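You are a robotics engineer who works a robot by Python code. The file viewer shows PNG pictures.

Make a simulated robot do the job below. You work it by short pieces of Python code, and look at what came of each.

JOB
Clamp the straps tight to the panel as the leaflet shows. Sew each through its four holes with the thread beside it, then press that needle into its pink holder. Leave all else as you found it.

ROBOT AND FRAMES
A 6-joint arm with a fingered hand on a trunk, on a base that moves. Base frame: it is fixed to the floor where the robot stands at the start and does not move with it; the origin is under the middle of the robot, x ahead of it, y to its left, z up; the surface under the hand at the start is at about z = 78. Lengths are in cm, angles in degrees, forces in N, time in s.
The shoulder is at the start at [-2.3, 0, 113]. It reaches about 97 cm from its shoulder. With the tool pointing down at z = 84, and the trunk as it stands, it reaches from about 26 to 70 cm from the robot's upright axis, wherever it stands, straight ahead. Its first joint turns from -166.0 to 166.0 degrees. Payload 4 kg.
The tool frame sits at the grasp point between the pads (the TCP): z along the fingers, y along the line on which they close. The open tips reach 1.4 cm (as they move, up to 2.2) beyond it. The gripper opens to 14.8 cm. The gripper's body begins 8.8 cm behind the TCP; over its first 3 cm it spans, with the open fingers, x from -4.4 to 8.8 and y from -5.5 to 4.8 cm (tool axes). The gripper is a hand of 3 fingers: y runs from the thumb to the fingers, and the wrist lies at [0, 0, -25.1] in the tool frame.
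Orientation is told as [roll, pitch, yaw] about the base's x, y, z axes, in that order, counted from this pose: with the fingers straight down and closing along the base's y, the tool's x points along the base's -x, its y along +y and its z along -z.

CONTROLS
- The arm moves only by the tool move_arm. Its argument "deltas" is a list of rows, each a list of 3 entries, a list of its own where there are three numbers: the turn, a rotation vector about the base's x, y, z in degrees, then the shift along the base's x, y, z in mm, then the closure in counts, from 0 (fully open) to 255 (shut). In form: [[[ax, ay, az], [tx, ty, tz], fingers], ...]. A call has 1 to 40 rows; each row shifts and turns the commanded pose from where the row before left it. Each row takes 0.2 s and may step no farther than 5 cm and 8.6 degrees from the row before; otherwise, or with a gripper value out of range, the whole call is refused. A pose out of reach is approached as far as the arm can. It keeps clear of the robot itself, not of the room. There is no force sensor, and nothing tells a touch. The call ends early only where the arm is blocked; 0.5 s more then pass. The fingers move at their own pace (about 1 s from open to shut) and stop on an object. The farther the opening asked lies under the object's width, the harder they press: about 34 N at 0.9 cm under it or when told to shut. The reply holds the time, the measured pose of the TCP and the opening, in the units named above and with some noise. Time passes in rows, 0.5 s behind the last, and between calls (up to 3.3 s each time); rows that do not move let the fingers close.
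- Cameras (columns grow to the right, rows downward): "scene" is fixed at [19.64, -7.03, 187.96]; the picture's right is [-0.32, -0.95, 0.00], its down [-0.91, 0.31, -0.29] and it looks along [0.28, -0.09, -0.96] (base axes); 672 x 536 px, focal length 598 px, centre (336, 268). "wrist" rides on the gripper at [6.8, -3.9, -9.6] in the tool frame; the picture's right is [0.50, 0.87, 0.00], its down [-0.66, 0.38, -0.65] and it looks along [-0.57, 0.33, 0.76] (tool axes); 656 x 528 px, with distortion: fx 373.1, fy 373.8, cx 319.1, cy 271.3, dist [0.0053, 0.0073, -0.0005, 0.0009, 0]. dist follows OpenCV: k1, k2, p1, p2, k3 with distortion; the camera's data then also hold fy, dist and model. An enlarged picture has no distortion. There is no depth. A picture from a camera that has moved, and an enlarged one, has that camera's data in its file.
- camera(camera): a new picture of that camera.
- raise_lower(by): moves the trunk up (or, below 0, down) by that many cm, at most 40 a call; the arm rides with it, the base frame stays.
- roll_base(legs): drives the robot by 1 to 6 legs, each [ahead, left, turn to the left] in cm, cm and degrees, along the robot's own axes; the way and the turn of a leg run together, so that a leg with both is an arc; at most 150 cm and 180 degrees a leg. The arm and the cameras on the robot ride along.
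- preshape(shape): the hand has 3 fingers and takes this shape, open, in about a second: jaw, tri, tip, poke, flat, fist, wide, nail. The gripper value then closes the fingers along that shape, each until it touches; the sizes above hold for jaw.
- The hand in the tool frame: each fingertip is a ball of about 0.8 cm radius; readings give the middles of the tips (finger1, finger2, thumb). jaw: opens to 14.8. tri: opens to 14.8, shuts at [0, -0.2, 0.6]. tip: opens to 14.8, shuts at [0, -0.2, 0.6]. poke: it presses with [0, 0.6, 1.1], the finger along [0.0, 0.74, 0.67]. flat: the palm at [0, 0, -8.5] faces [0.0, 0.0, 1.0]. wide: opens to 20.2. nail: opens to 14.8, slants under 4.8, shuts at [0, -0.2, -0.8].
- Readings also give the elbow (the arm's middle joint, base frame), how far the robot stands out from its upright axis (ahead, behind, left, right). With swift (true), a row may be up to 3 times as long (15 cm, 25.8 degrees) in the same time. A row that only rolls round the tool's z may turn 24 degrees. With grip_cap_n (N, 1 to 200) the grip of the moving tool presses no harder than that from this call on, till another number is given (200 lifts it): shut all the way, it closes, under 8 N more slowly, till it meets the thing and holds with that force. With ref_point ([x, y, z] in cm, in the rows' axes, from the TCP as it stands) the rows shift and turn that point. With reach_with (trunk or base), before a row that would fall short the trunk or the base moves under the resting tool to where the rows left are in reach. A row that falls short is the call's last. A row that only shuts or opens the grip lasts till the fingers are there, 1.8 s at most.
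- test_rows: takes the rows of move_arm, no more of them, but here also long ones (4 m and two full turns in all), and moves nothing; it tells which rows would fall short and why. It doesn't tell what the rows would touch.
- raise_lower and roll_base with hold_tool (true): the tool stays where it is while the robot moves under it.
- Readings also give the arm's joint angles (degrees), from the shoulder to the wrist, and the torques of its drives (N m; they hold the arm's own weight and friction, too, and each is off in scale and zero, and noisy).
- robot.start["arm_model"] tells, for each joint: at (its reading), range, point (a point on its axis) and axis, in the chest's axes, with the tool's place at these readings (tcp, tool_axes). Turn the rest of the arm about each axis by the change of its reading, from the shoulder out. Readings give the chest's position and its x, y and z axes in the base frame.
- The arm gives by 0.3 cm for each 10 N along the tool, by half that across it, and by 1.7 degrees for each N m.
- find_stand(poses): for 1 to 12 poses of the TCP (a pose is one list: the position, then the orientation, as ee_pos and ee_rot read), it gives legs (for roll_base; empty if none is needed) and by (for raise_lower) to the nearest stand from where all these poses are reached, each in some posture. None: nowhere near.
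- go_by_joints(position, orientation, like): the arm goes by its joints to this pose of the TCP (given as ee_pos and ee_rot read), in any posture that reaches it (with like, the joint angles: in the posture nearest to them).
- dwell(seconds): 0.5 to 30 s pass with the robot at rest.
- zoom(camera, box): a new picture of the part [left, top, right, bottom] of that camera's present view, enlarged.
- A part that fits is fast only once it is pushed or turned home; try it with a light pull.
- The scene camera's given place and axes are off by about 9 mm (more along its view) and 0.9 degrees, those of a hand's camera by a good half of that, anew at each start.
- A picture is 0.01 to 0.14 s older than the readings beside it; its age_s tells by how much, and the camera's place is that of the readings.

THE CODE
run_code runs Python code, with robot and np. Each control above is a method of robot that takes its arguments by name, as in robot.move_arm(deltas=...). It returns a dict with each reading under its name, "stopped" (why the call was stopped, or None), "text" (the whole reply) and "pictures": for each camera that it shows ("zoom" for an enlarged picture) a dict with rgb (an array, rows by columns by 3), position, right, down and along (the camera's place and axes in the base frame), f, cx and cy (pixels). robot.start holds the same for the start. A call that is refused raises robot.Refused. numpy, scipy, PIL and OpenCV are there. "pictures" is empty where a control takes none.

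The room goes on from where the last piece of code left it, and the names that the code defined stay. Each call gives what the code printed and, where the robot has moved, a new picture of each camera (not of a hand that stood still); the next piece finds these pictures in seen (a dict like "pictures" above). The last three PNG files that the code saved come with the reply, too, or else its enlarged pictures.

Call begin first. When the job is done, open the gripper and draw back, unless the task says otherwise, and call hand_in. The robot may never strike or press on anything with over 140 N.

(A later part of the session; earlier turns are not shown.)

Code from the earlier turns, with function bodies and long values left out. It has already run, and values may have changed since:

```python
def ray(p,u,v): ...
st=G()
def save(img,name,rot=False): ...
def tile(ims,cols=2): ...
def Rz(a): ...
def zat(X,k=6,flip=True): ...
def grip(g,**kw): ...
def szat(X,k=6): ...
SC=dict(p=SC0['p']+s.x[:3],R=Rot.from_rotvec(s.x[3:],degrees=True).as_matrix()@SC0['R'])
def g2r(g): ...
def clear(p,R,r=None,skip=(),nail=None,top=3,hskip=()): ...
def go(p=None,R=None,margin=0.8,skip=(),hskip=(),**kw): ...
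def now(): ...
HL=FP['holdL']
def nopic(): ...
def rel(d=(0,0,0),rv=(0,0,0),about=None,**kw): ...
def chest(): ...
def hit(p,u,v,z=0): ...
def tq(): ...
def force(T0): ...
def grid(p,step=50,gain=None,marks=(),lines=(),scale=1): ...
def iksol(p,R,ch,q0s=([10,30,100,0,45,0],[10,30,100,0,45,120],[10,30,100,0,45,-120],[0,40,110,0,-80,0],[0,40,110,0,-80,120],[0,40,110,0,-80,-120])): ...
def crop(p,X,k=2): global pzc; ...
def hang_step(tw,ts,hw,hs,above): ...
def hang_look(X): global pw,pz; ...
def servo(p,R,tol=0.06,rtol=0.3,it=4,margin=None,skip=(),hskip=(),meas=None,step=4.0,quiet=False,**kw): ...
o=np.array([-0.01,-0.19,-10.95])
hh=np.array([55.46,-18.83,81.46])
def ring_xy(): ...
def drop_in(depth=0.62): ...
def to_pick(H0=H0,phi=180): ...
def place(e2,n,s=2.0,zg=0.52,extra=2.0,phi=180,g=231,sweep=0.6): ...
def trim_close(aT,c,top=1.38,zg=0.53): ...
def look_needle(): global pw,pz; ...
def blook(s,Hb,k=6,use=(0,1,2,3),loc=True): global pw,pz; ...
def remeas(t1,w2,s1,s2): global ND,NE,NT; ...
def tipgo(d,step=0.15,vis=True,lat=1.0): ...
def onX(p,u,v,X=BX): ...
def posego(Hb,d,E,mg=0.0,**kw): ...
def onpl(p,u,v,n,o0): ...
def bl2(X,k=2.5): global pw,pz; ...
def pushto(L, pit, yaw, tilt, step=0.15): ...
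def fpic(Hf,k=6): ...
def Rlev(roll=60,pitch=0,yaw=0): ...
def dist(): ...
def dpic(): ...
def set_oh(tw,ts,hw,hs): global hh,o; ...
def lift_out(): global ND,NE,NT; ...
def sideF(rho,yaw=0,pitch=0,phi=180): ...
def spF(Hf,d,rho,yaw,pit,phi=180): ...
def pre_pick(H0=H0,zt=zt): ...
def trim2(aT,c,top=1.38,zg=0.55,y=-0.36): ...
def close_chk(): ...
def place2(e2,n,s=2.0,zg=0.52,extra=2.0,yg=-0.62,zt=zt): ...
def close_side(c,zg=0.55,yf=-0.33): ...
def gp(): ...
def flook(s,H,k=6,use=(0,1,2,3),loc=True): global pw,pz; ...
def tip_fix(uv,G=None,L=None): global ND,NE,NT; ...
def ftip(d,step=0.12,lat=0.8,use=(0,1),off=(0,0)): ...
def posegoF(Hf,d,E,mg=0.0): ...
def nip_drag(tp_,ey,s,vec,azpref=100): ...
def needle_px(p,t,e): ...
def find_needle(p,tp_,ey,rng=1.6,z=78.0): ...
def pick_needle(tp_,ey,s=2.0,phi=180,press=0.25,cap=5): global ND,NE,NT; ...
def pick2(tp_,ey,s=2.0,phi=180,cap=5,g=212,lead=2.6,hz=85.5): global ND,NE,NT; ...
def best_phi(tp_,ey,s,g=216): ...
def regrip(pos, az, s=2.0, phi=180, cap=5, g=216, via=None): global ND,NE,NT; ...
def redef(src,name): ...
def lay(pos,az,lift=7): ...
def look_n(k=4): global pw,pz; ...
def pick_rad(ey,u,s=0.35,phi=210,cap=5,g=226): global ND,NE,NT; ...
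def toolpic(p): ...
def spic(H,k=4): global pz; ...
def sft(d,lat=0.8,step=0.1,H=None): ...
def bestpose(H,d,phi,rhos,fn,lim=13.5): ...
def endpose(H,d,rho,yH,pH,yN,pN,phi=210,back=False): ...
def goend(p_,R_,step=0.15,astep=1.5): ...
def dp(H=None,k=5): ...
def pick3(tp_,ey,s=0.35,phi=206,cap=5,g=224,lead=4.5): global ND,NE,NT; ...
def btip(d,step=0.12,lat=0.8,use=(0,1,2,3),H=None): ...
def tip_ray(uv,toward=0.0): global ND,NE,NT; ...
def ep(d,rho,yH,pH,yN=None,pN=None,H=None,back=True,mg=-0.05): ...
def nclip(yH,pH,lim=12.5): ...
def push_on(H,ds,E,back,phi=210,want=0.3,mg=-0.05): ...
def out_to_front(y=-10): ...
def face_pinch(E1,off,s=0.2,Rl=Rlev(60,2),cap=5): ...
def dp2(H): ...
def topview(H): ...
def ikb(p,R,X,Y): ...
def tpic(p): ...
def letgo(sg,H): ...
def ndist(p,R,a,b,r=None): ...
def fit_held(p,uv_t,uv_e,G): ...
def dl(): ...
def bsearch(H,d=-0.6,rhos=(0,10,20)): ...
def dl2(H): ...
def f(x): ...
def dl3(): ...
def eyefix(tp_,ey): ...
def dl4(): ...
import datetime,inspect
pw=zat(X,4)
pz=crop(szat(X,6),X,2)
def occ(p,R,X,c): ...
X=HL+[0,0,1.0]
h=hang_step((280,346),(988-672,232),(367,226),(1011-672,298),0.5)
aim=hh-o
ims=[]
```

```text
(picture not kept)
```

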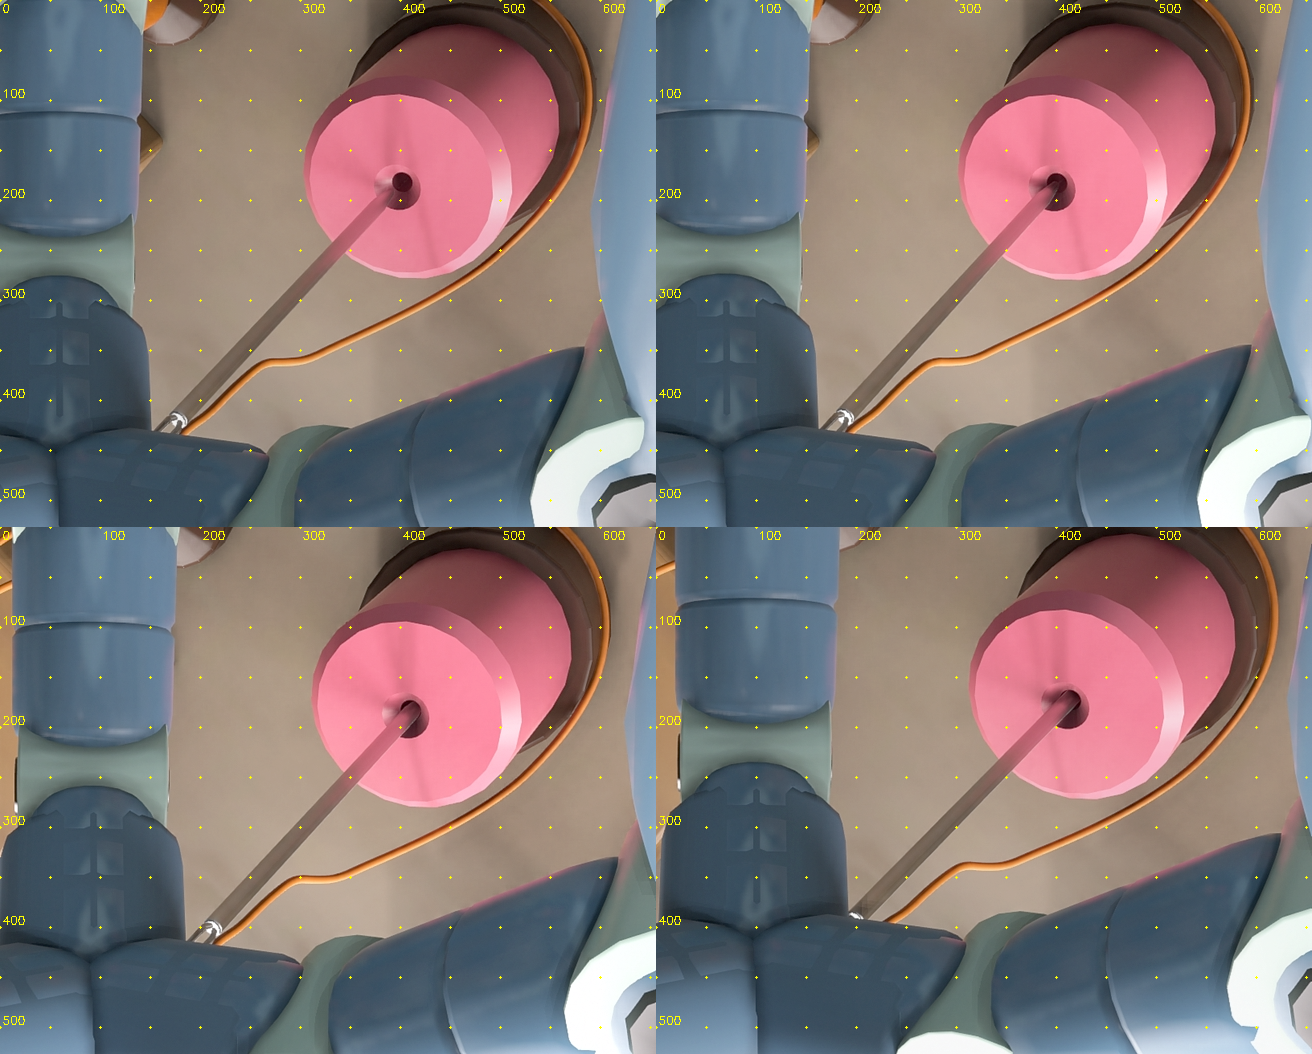

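```python
def two(X,kw=3,kz=2):
    global pw,pz
    now(); pw=zat(X,kw); pz=crop(szat(X,6),X,kz); m=[hh+[0,0,z] for z in (0,1,2,3,4,5,6)]
    return [grid(pw,gain=1.3,marks=m),grid(pz,gain=1.3,marks=m)]
ims=two(hh+[0,0,2.5])
rel([0,0,0.5],step=0.08); ims+=two(hh+[0,0,2.5]); print((st.tp+o-hh).round(2),hh)
nopic(); save(tile(ims),'a.png')
```

```text
[ 0.09  0.09 -0.77] [55.261 12.115 82.025]
at 9638 s; pictures: scene, wrist, z.png, a.png
```

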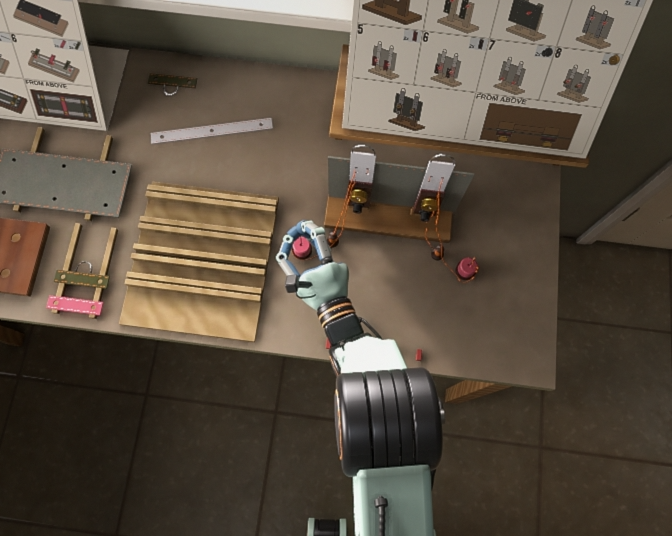

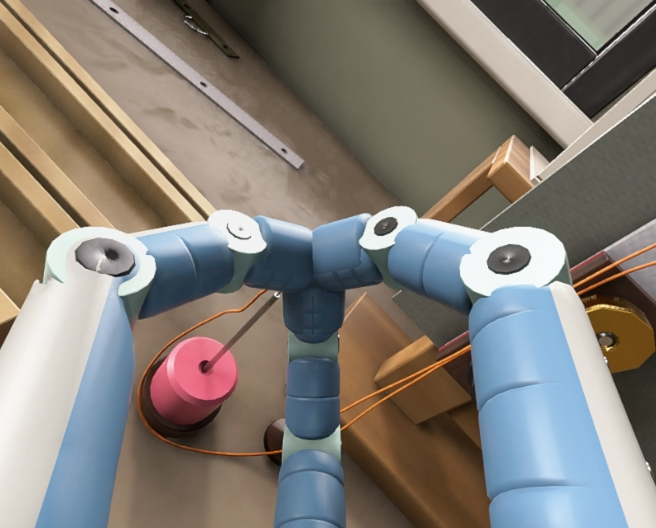

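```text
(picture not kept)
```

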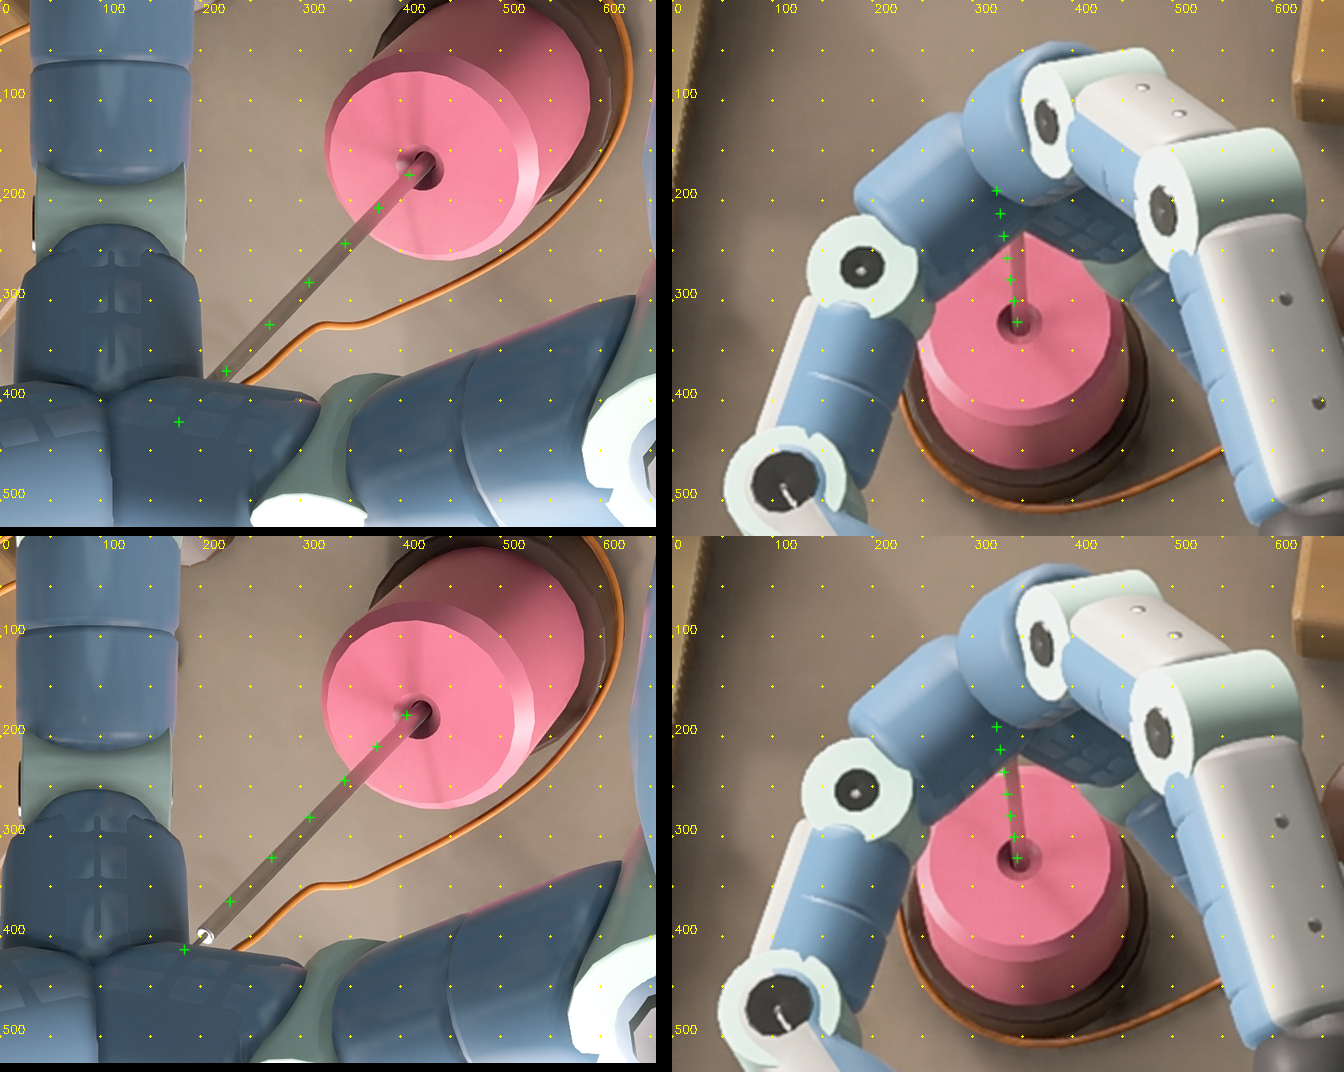

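```python
rel([0,0.25,-0.2],step=0.08); ims=two(hh+[0,0,2.5]); print((st.tp+o-hh).round(2))
for d in ([0.2,0,-0.1],[-0.2,0.2,0],[-0.2,-0.2,-0.1],[0.2,-0.2,0],[0,0.2,-0.1]): rel(d,step=0.1)
ims+=two(hh+[0,0,2.5]); print((st.tp+o-hh).round(2))
nopic(); save(tile(ims),'a.png')
```

```text
[-0.    0.18 -0.94]
[ 0.23  0.4  -1.16]
at 9649 s; pictures: scene, wrist, z.png, a.png
```

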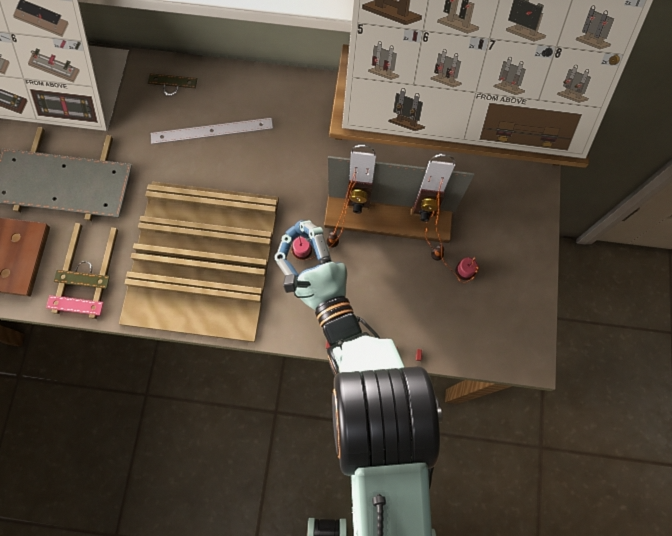

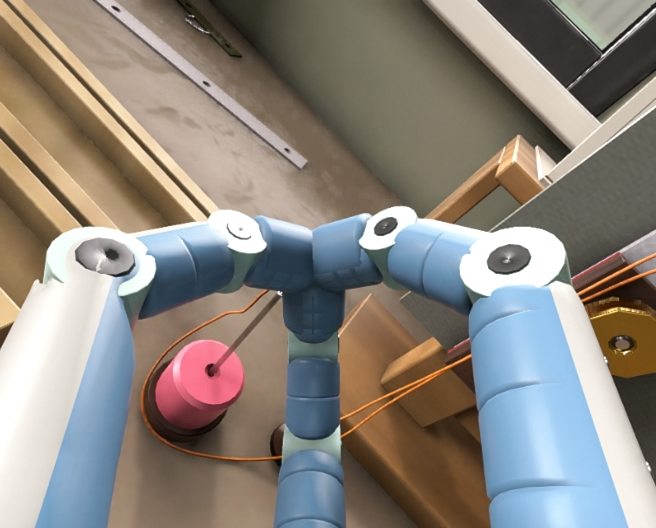

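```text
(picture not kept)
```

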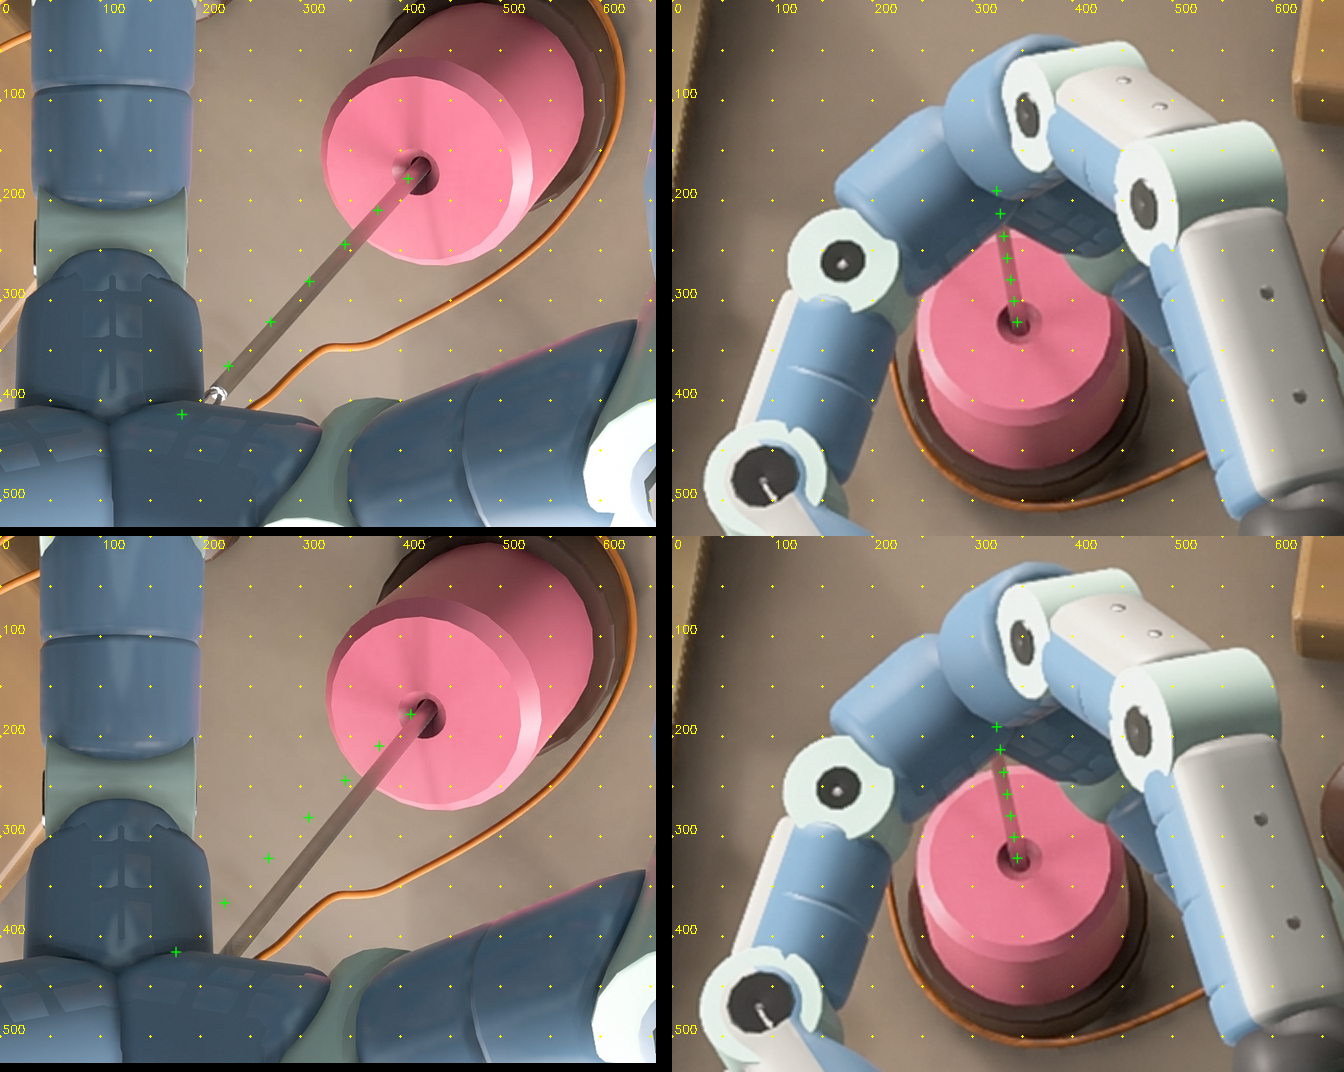

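```python
rel([-0.25,-0.25,0.4],step=0.08); now(); print((st.tp+o-hh).round(2))
a=grid(crop(zat(hh,6),hh+[0,0,-0.5],2),gain=1.8); b=grid(crop(szat(hh,6),hh,6),gain=1.6)
ims=[a,b]+two(hh+[0,0,2.5])
nopic(); save(tile(ims),'a.png')
```

```text
[-0.28  0.04 -0.82]
at 9656 s; pictures: scene, wrist, z.png, a.png
```

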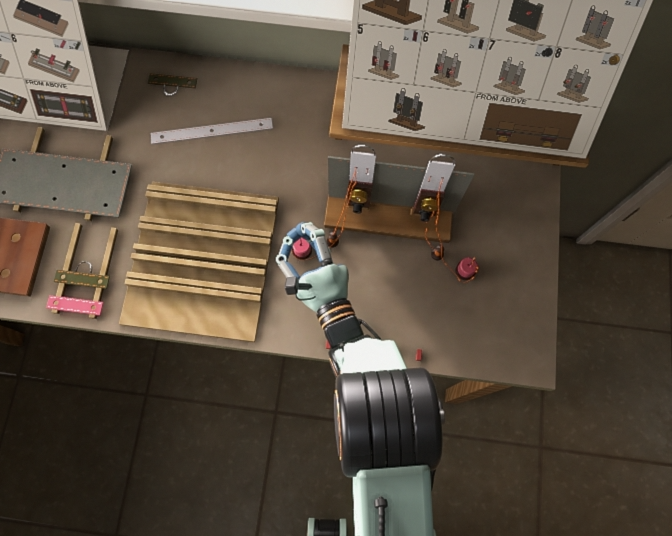

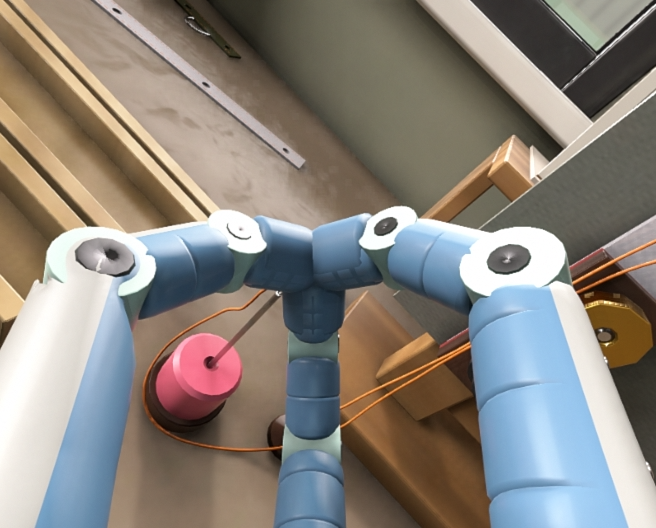

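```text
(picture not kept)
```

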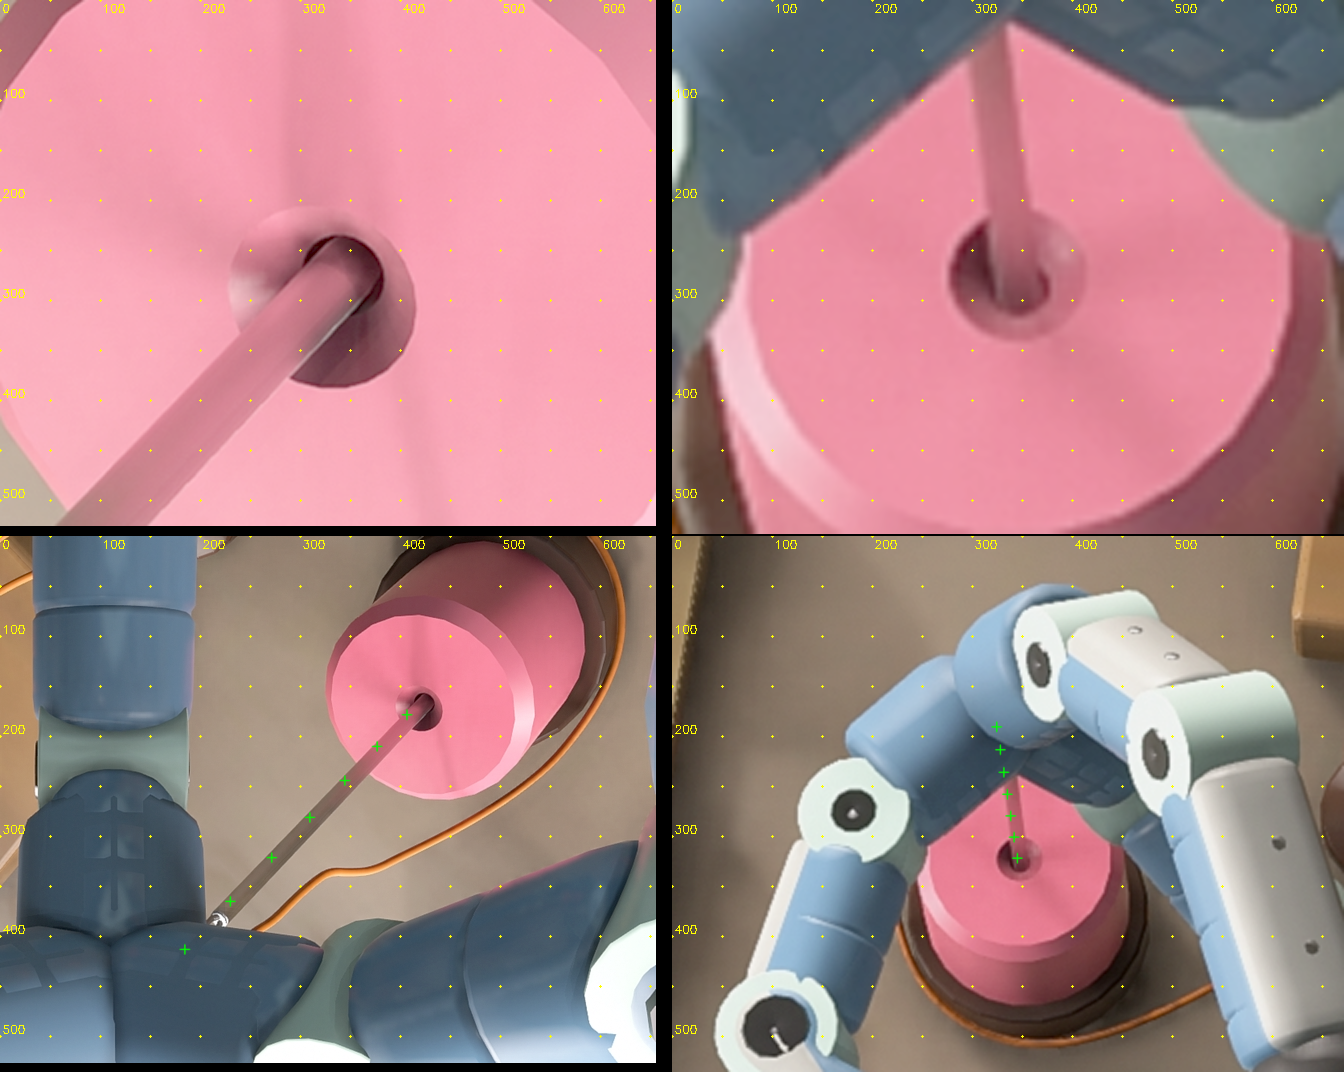

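```python
ims=[]
for d in ([0.05,0.03,-0.3],[0,0,-0.3]):
    rel(d,step=0.08); ims+=two(hh+[0,0,2.5]); print((st.tp+o-hh).round(2))
nopic(); save(tile(ims),'a.png')
```

```text
[-0.21  0.11 -0.94]
[-0.17 -0.04 -1.29]
at 9663 s; pictures: scene, wrist, z.png, a.png
```

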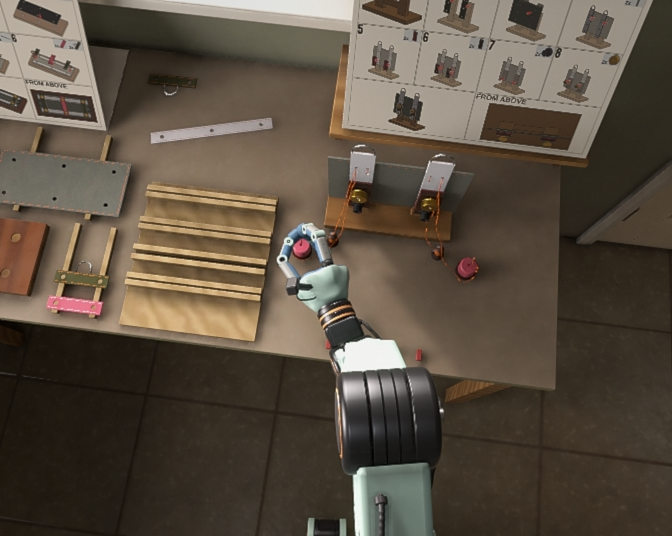

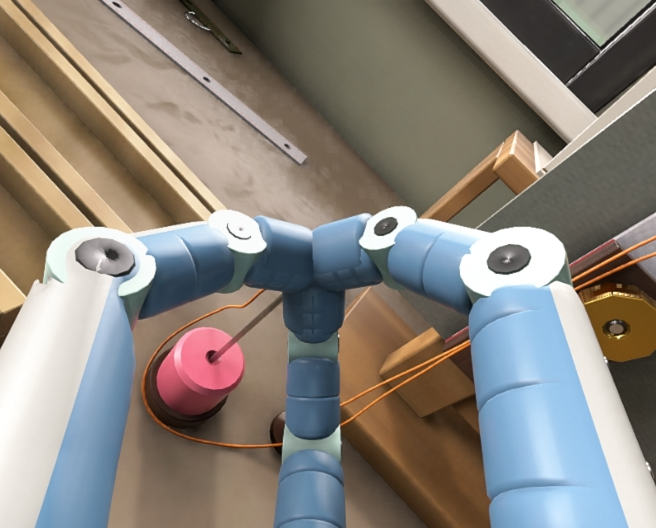

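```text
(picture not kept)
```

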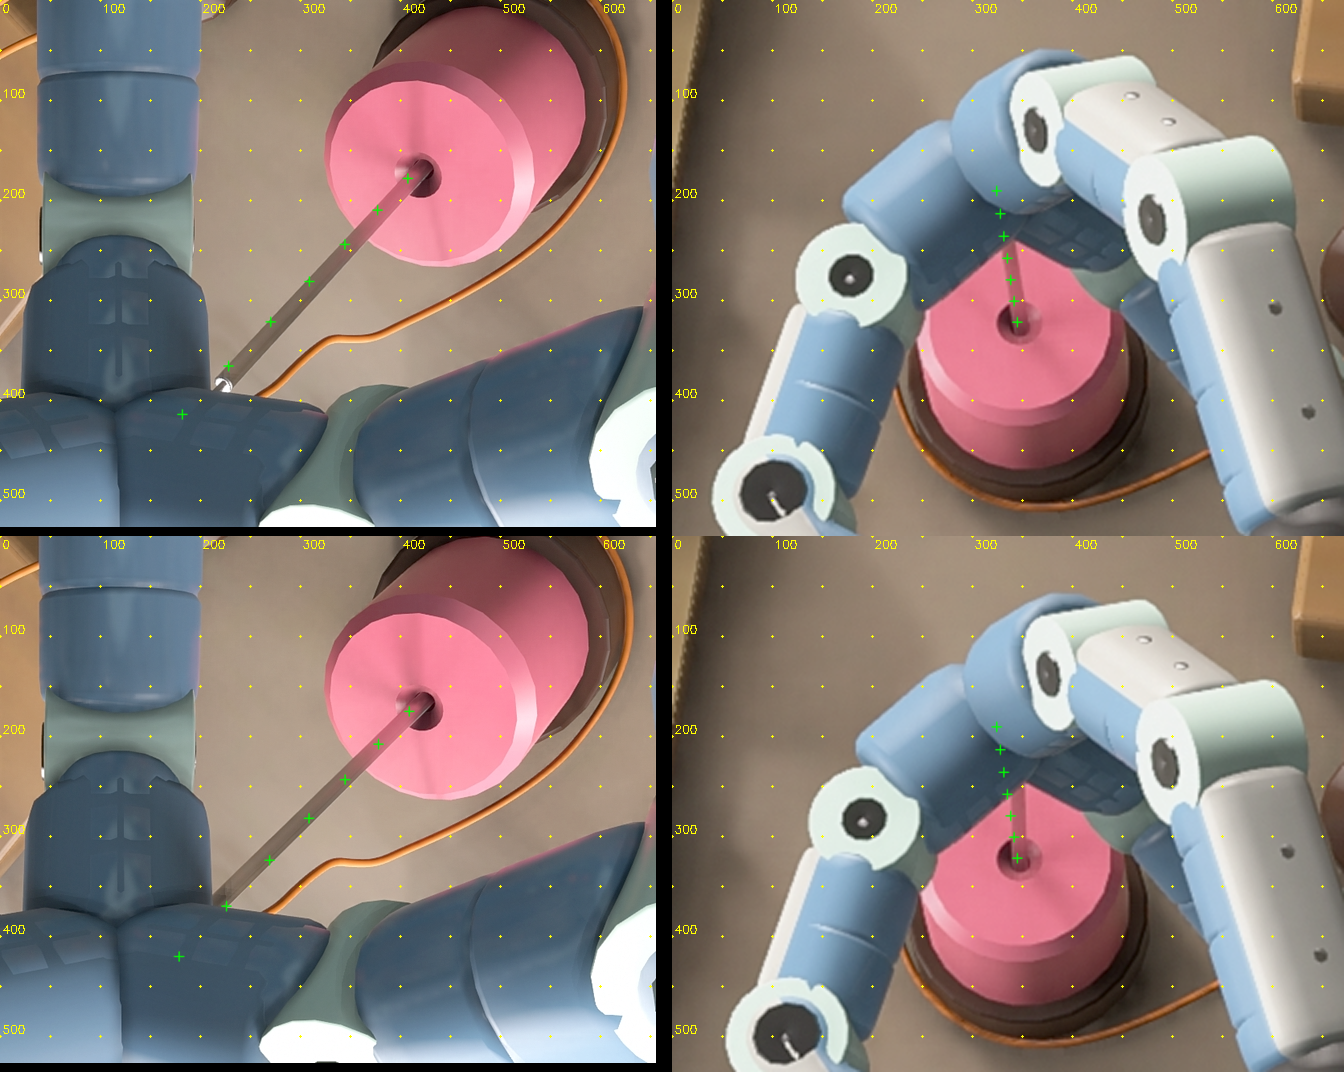

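```python
rel([0.08,0.2,0.15],step=0.08); ims=two(hh+[0,0,2.5]); print((st.tp+o-hh).round(2))
grip(200,grip_cap_n=30); robot.dwell(seconds=1.5); ims+=two(hh+[0,0,2.5])
nopic(); save(tile(ims),'a.png')
```

```text
[-0.13  0.18 -1.21]
at 9672 s; pictures: scene, wrist, z.png, a.png
```

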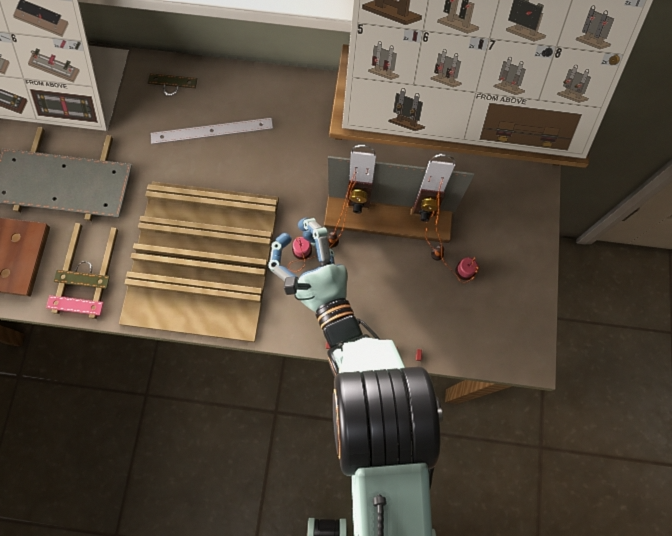

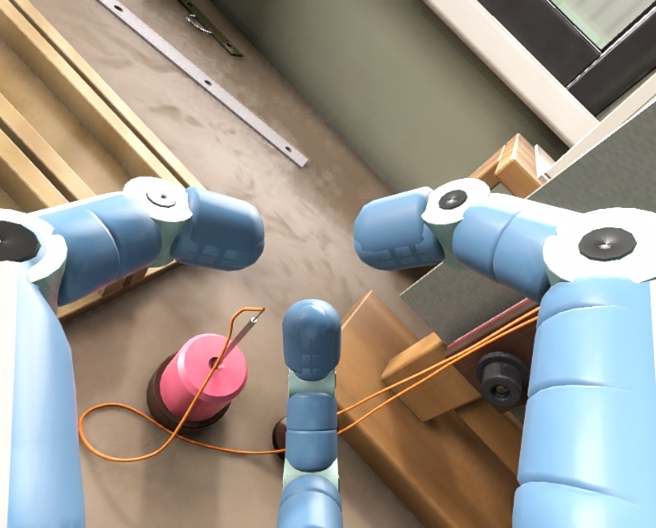

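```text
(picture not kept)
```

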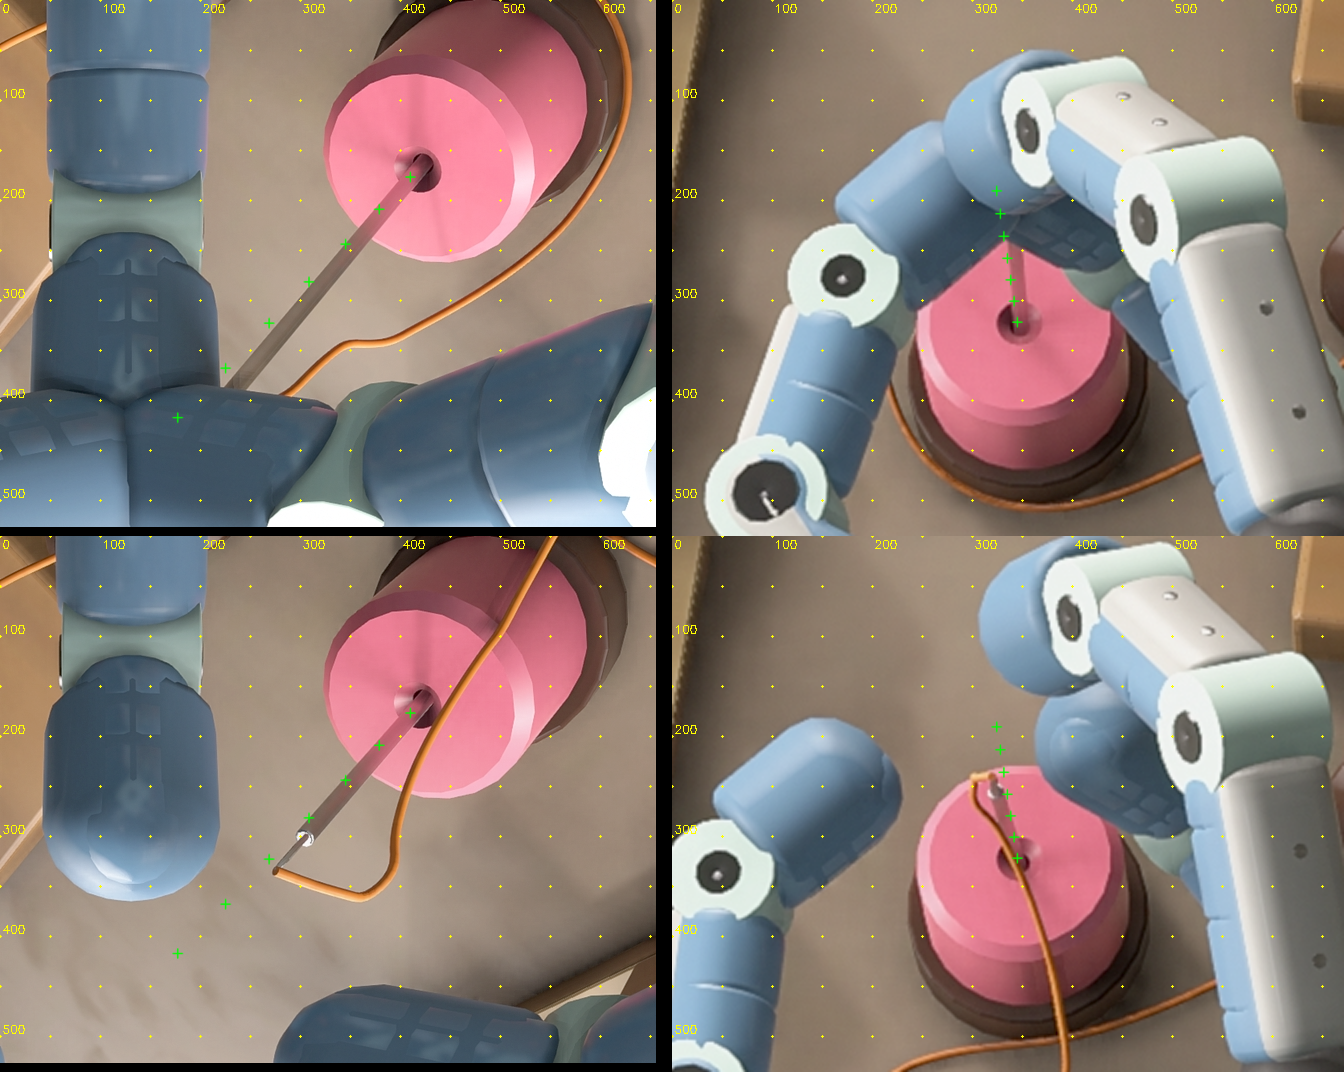

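```python
for yaw in (0,10,20,30):
    p=np.array([55.46,12.08,81.465])+Rz(yaw)@np.array([0.57,-0.24,4.93]); print(yaw,clear(p,Rlev(61,0,yaw),r=g2r(205)),iksol(p,Rlev(61,0,yaw),chest(),q0s=([0,40,110,0,-80,60],)))
rel([0,0,2.5],step=0.4)
YW=15; RP=Rlev(61,0,YW)
go([56.0,12.0,90.8],RP,quiet=True,step=0.5,astep=3); grip(205); now(); print(st.tp)
H0=np.array([55.46,12.08,81.465])
pw=zat(H0+[0,0,2],4); pz=crop(szat(H0,6),H0+[0,0,2],3); m=[H0+[0,0,z] for z in (0,1,2,3,4,5)]
nopic(); save(tile([grid(pw,gain=1.3,marks=m),grid(pz,gain=1.3,marks=m)]),'a.png'); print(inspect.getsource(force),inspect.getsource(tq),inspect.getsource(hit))
```

```text
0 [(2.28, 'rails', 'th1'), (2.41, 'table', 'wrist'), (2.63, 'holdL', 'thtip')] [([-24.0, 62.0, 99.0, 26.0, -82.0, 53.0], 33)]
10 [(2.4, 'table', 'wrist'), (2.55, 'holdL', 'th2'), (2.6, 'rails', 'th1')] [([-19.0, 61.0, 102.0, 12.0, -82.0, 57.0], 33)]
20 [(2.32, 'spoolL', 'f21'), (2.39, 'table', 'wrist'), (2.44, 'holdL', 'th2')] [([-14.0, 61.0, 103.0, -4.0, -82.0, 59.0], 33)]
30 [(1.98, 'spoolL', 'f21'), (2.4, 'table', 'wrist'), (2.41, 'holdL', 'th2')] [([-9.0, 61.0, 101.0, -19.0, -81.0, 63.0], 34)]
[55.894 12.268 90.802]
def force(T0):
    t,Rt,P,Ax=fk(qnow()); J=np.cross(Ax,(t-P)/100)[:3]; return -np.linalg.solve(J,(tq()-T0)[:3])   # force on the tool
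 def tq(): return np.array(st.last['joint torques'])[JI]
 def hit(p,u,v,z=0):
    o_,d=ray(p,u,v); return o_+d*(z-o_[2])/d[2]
at 9681 s; pictures: scene, wrist, z.png, a.png
```

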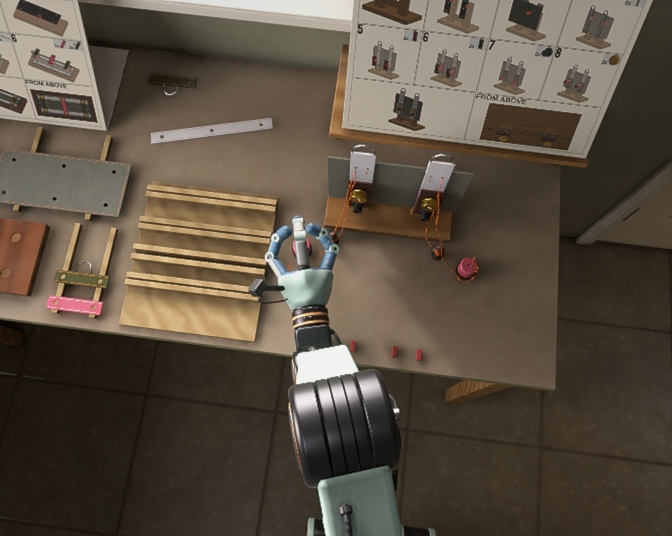

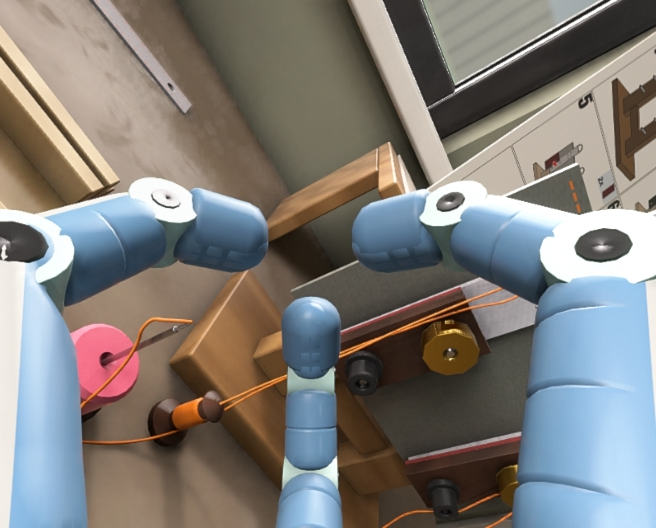

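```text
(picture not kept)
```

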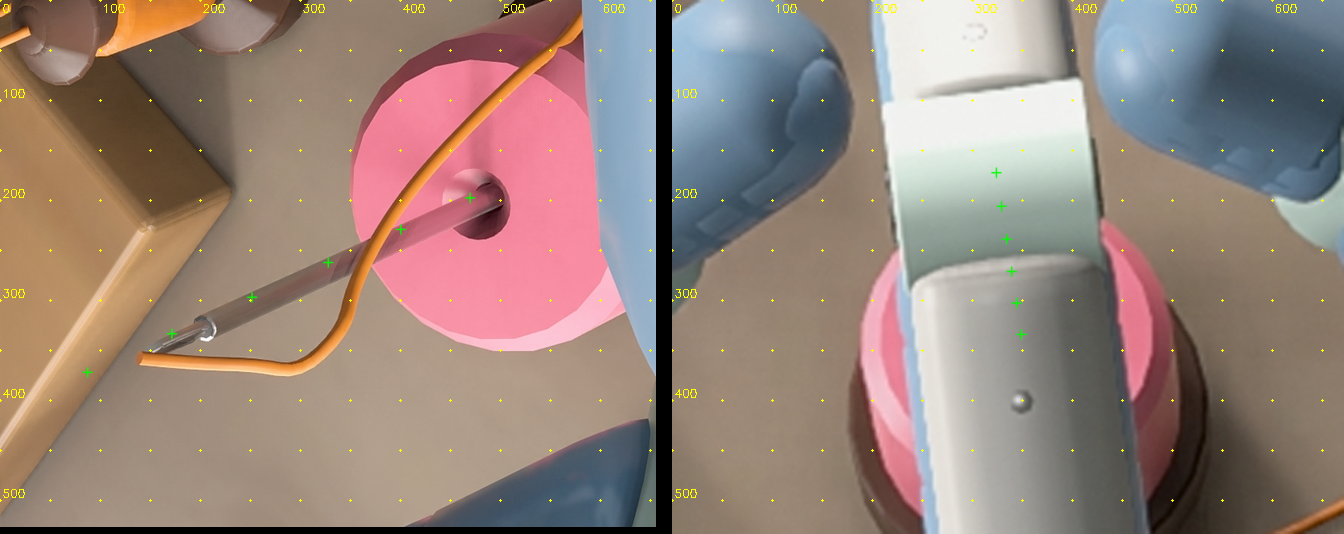

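```python
def holefix(pic,u,v):
    o_,d=ray(pic,u,v); o2=SC['p']; d2=np.array([55.38,12.11,81.64])-o2; d2/=np.linalg.norm(d2)
    A=np.eye(3)-np.outer(d,d); B=np.eye(3)-np.outer(d2,d2); x=np.linalg.solve(A+B,A@o_+B@o2); return x,np.linalg.norm(np.cross(x-o_,d))
print(holefix(pw,476,204), hit(pw,476,204,81.465))
H1=holefix(pw,476,204)[0]
PT=H1+Rz(YW)@np.array([0.57,-0.24,4.93])
servo(PT+[0,0,2],RP,it=2,step=0.5,quiet=True); servo(PT,RP,it=3,step=0.3,quiet=False)
pw=zat(H1+[0,0,2.8],3); m=[H1+[0,0,z] for z in (0,1,2,3,4,5)]
a=grid(pw,gain=1.3,marks=m); b=grid(crop(szat(H1,6),H1+[0,0,3],2),gain=1.3,marks=m)
nopic(); save(tile([a,b]),'a.png')
```

```text
(array([55.464, 12.148, 81.434]), np.float64(0.02337116317342119)) [55.46  12.171 81.465]
servo 3 at [56.08 12.09 86.4 ] err [-0.01 -0.03 -0.03] [0.08 0.02 0.23] w 2.94
at 9695 s; pictures: scene, wrist, z.png, a.png
```

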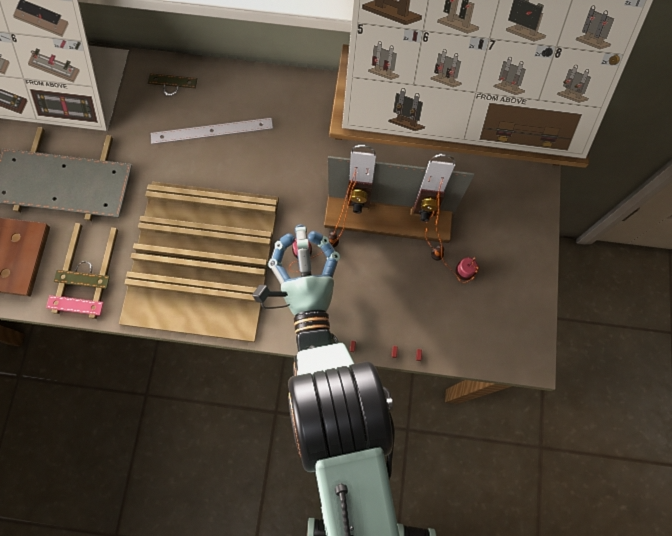

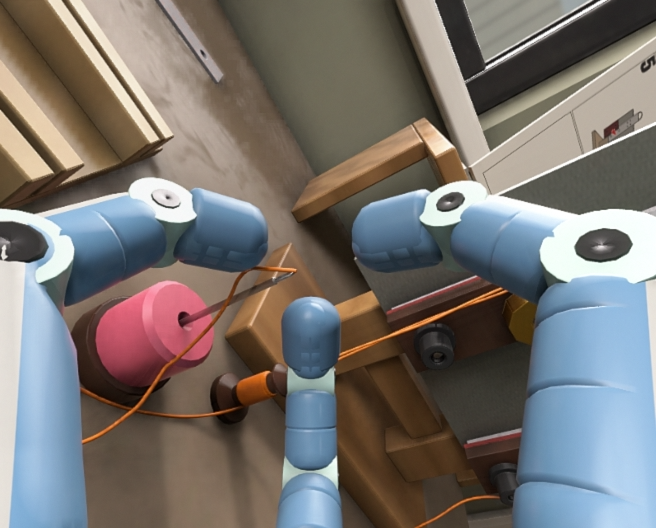

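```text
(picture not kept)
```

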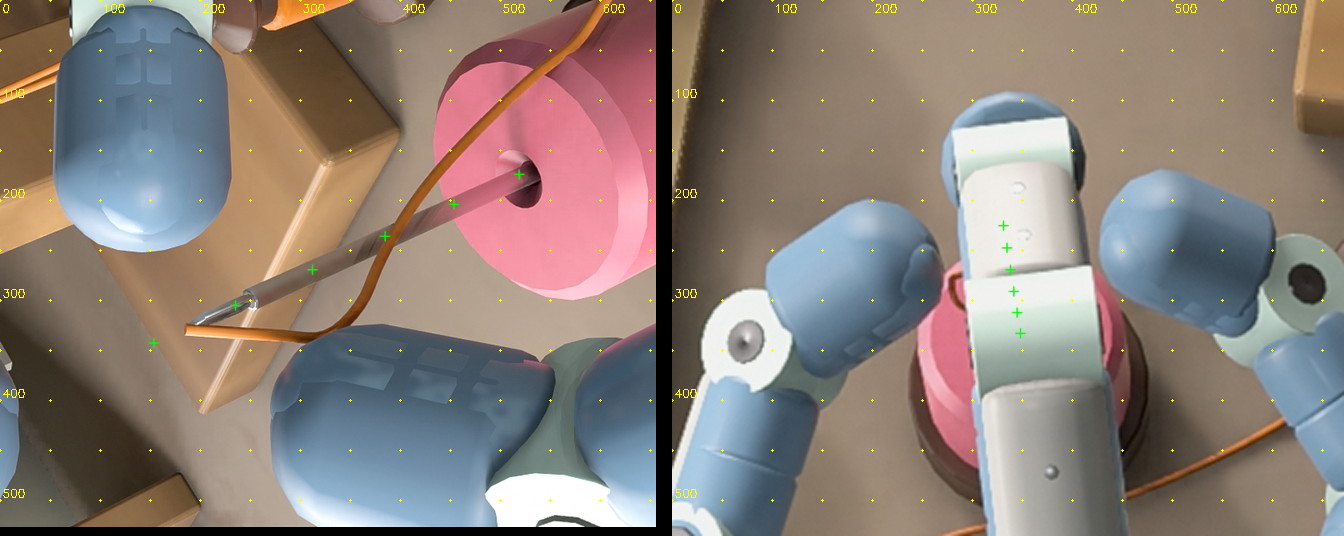

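```python
grip(255,grip_cap_n=5); robot.dwell(seconds=1); grip(255,grip_cap_n=15); now(); print('w',st.last['grip_width'],st.tp.round(2))
ims=[grid(zat(H1+[0,0,2.3],3),gain=1.3,marks=m)]
rel([0,0,-0.08],step=0.04); now(); T0=tq().copy()
for i in range(7):
    rel([0,0,-0.25],step=0.07); now(); F=force(T0); print(i,st.tp.round(2),F.round(1),st.last['grip_width'])
    if F[2]>22 or np.hypot(F[0],F[1])>25: break
ims.append(grid(zat(H1+[0,0,2.3],3),gain=1.3,marks=m)); nopic(); save(tile(ims),'a.png')
```

```text
w 0.01 [55.94 11.99 86.52]
0 [55.87 12.15 86.46] [ 0.6 -1.2  2.2] 0.01
1 [55.81 12.08 86.28] [-2.3 -1.5  5.6] 0.01
2 [55.7  12.11 86.13] [-3.4 -2.6 10.4] 0.01
3 [55.84 12.09 86.06] [-5.9 -1.  15. ] 0.01
4 [55.81 12.07 86.06] [-7.1 -1.9 18. ] 0.01
5 [55.78 12.12 86.01] [-7.9 -2.8 23. ] 0.01
at 9714 s; pictures: scene, wrist, z.png, a.png
```

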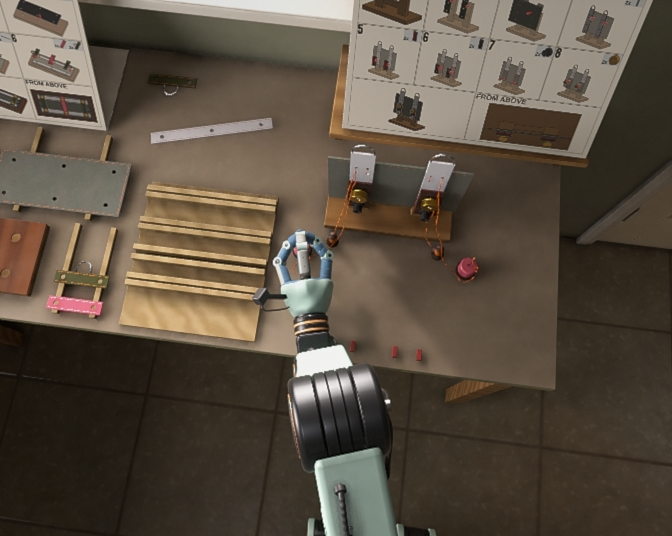

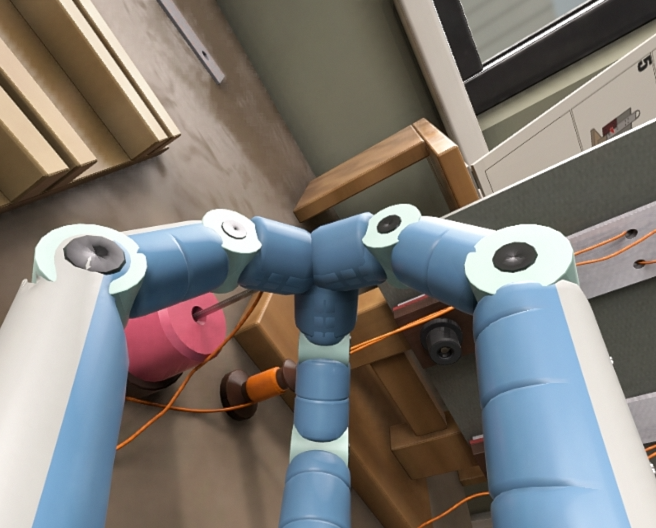

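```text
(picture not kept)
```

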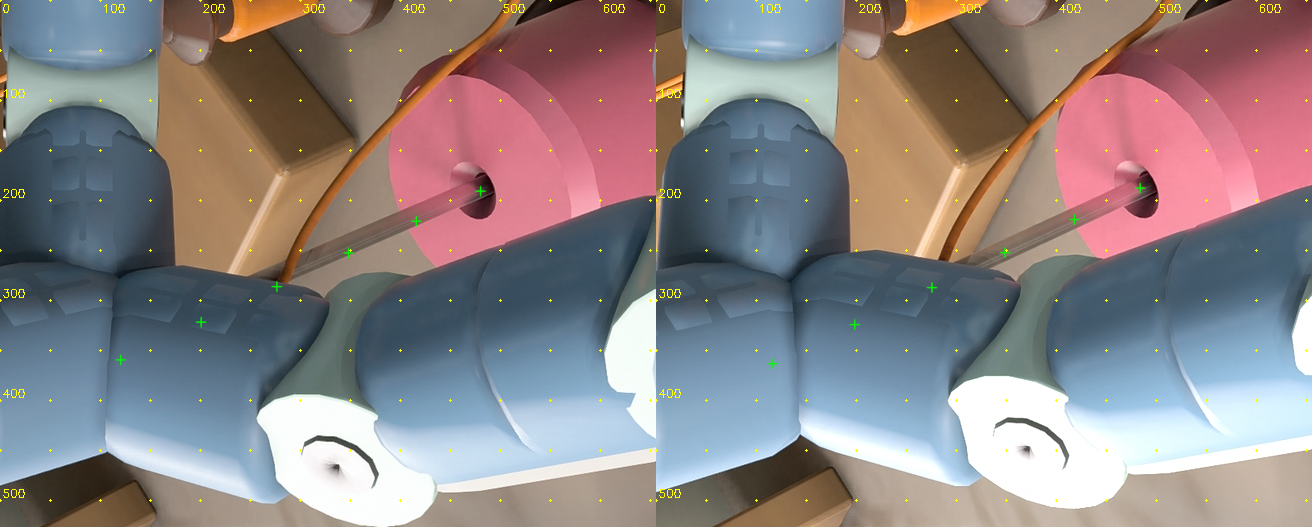

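```python
rel([0.05,0,-0.2],step=0.07); robot.dwell(seconds=1); now(); print(st.tp.round(2),force(T0).round(1))
rel([0,0,1.05],step=0.15); now(); print(st.tp.round(2),force(T0).round(1))
grip(205,grip_cap_n=10); robot.dwell(seconds=1); rel([0,0,0.7],step=0.2); now(); print(st.tp.round(2))
a=grid(zat(H1+[0,0,2.8],3),gain=1.3,marks=m); b=topview(H1); nopic(); save(tile([a,b]),'a.png')
```

```text
[55.76 12.09 85.86] [-13.3  -4.   32.1]
[55.81 12.14 86.04] [-2.9 -0.8  3. ]
[56.05 12.05 86.35]
at 9728 s; pictures: scene, wrist, z.png, a.png
```

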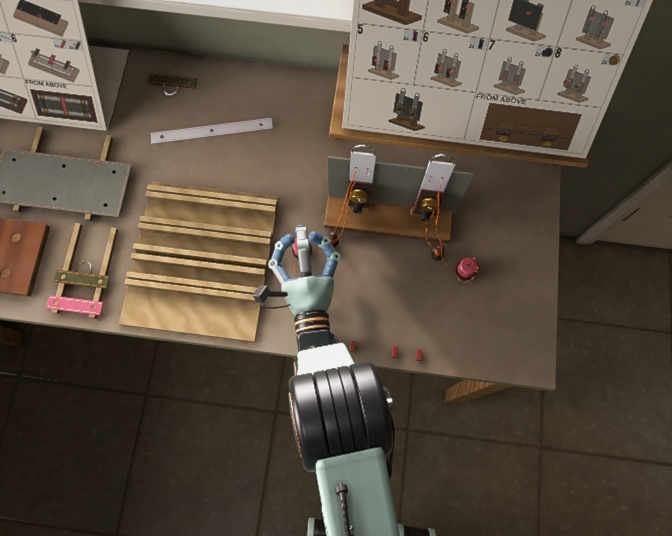

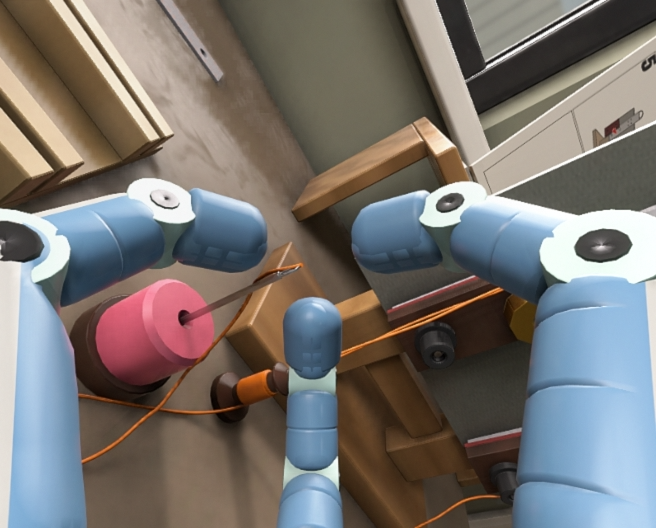

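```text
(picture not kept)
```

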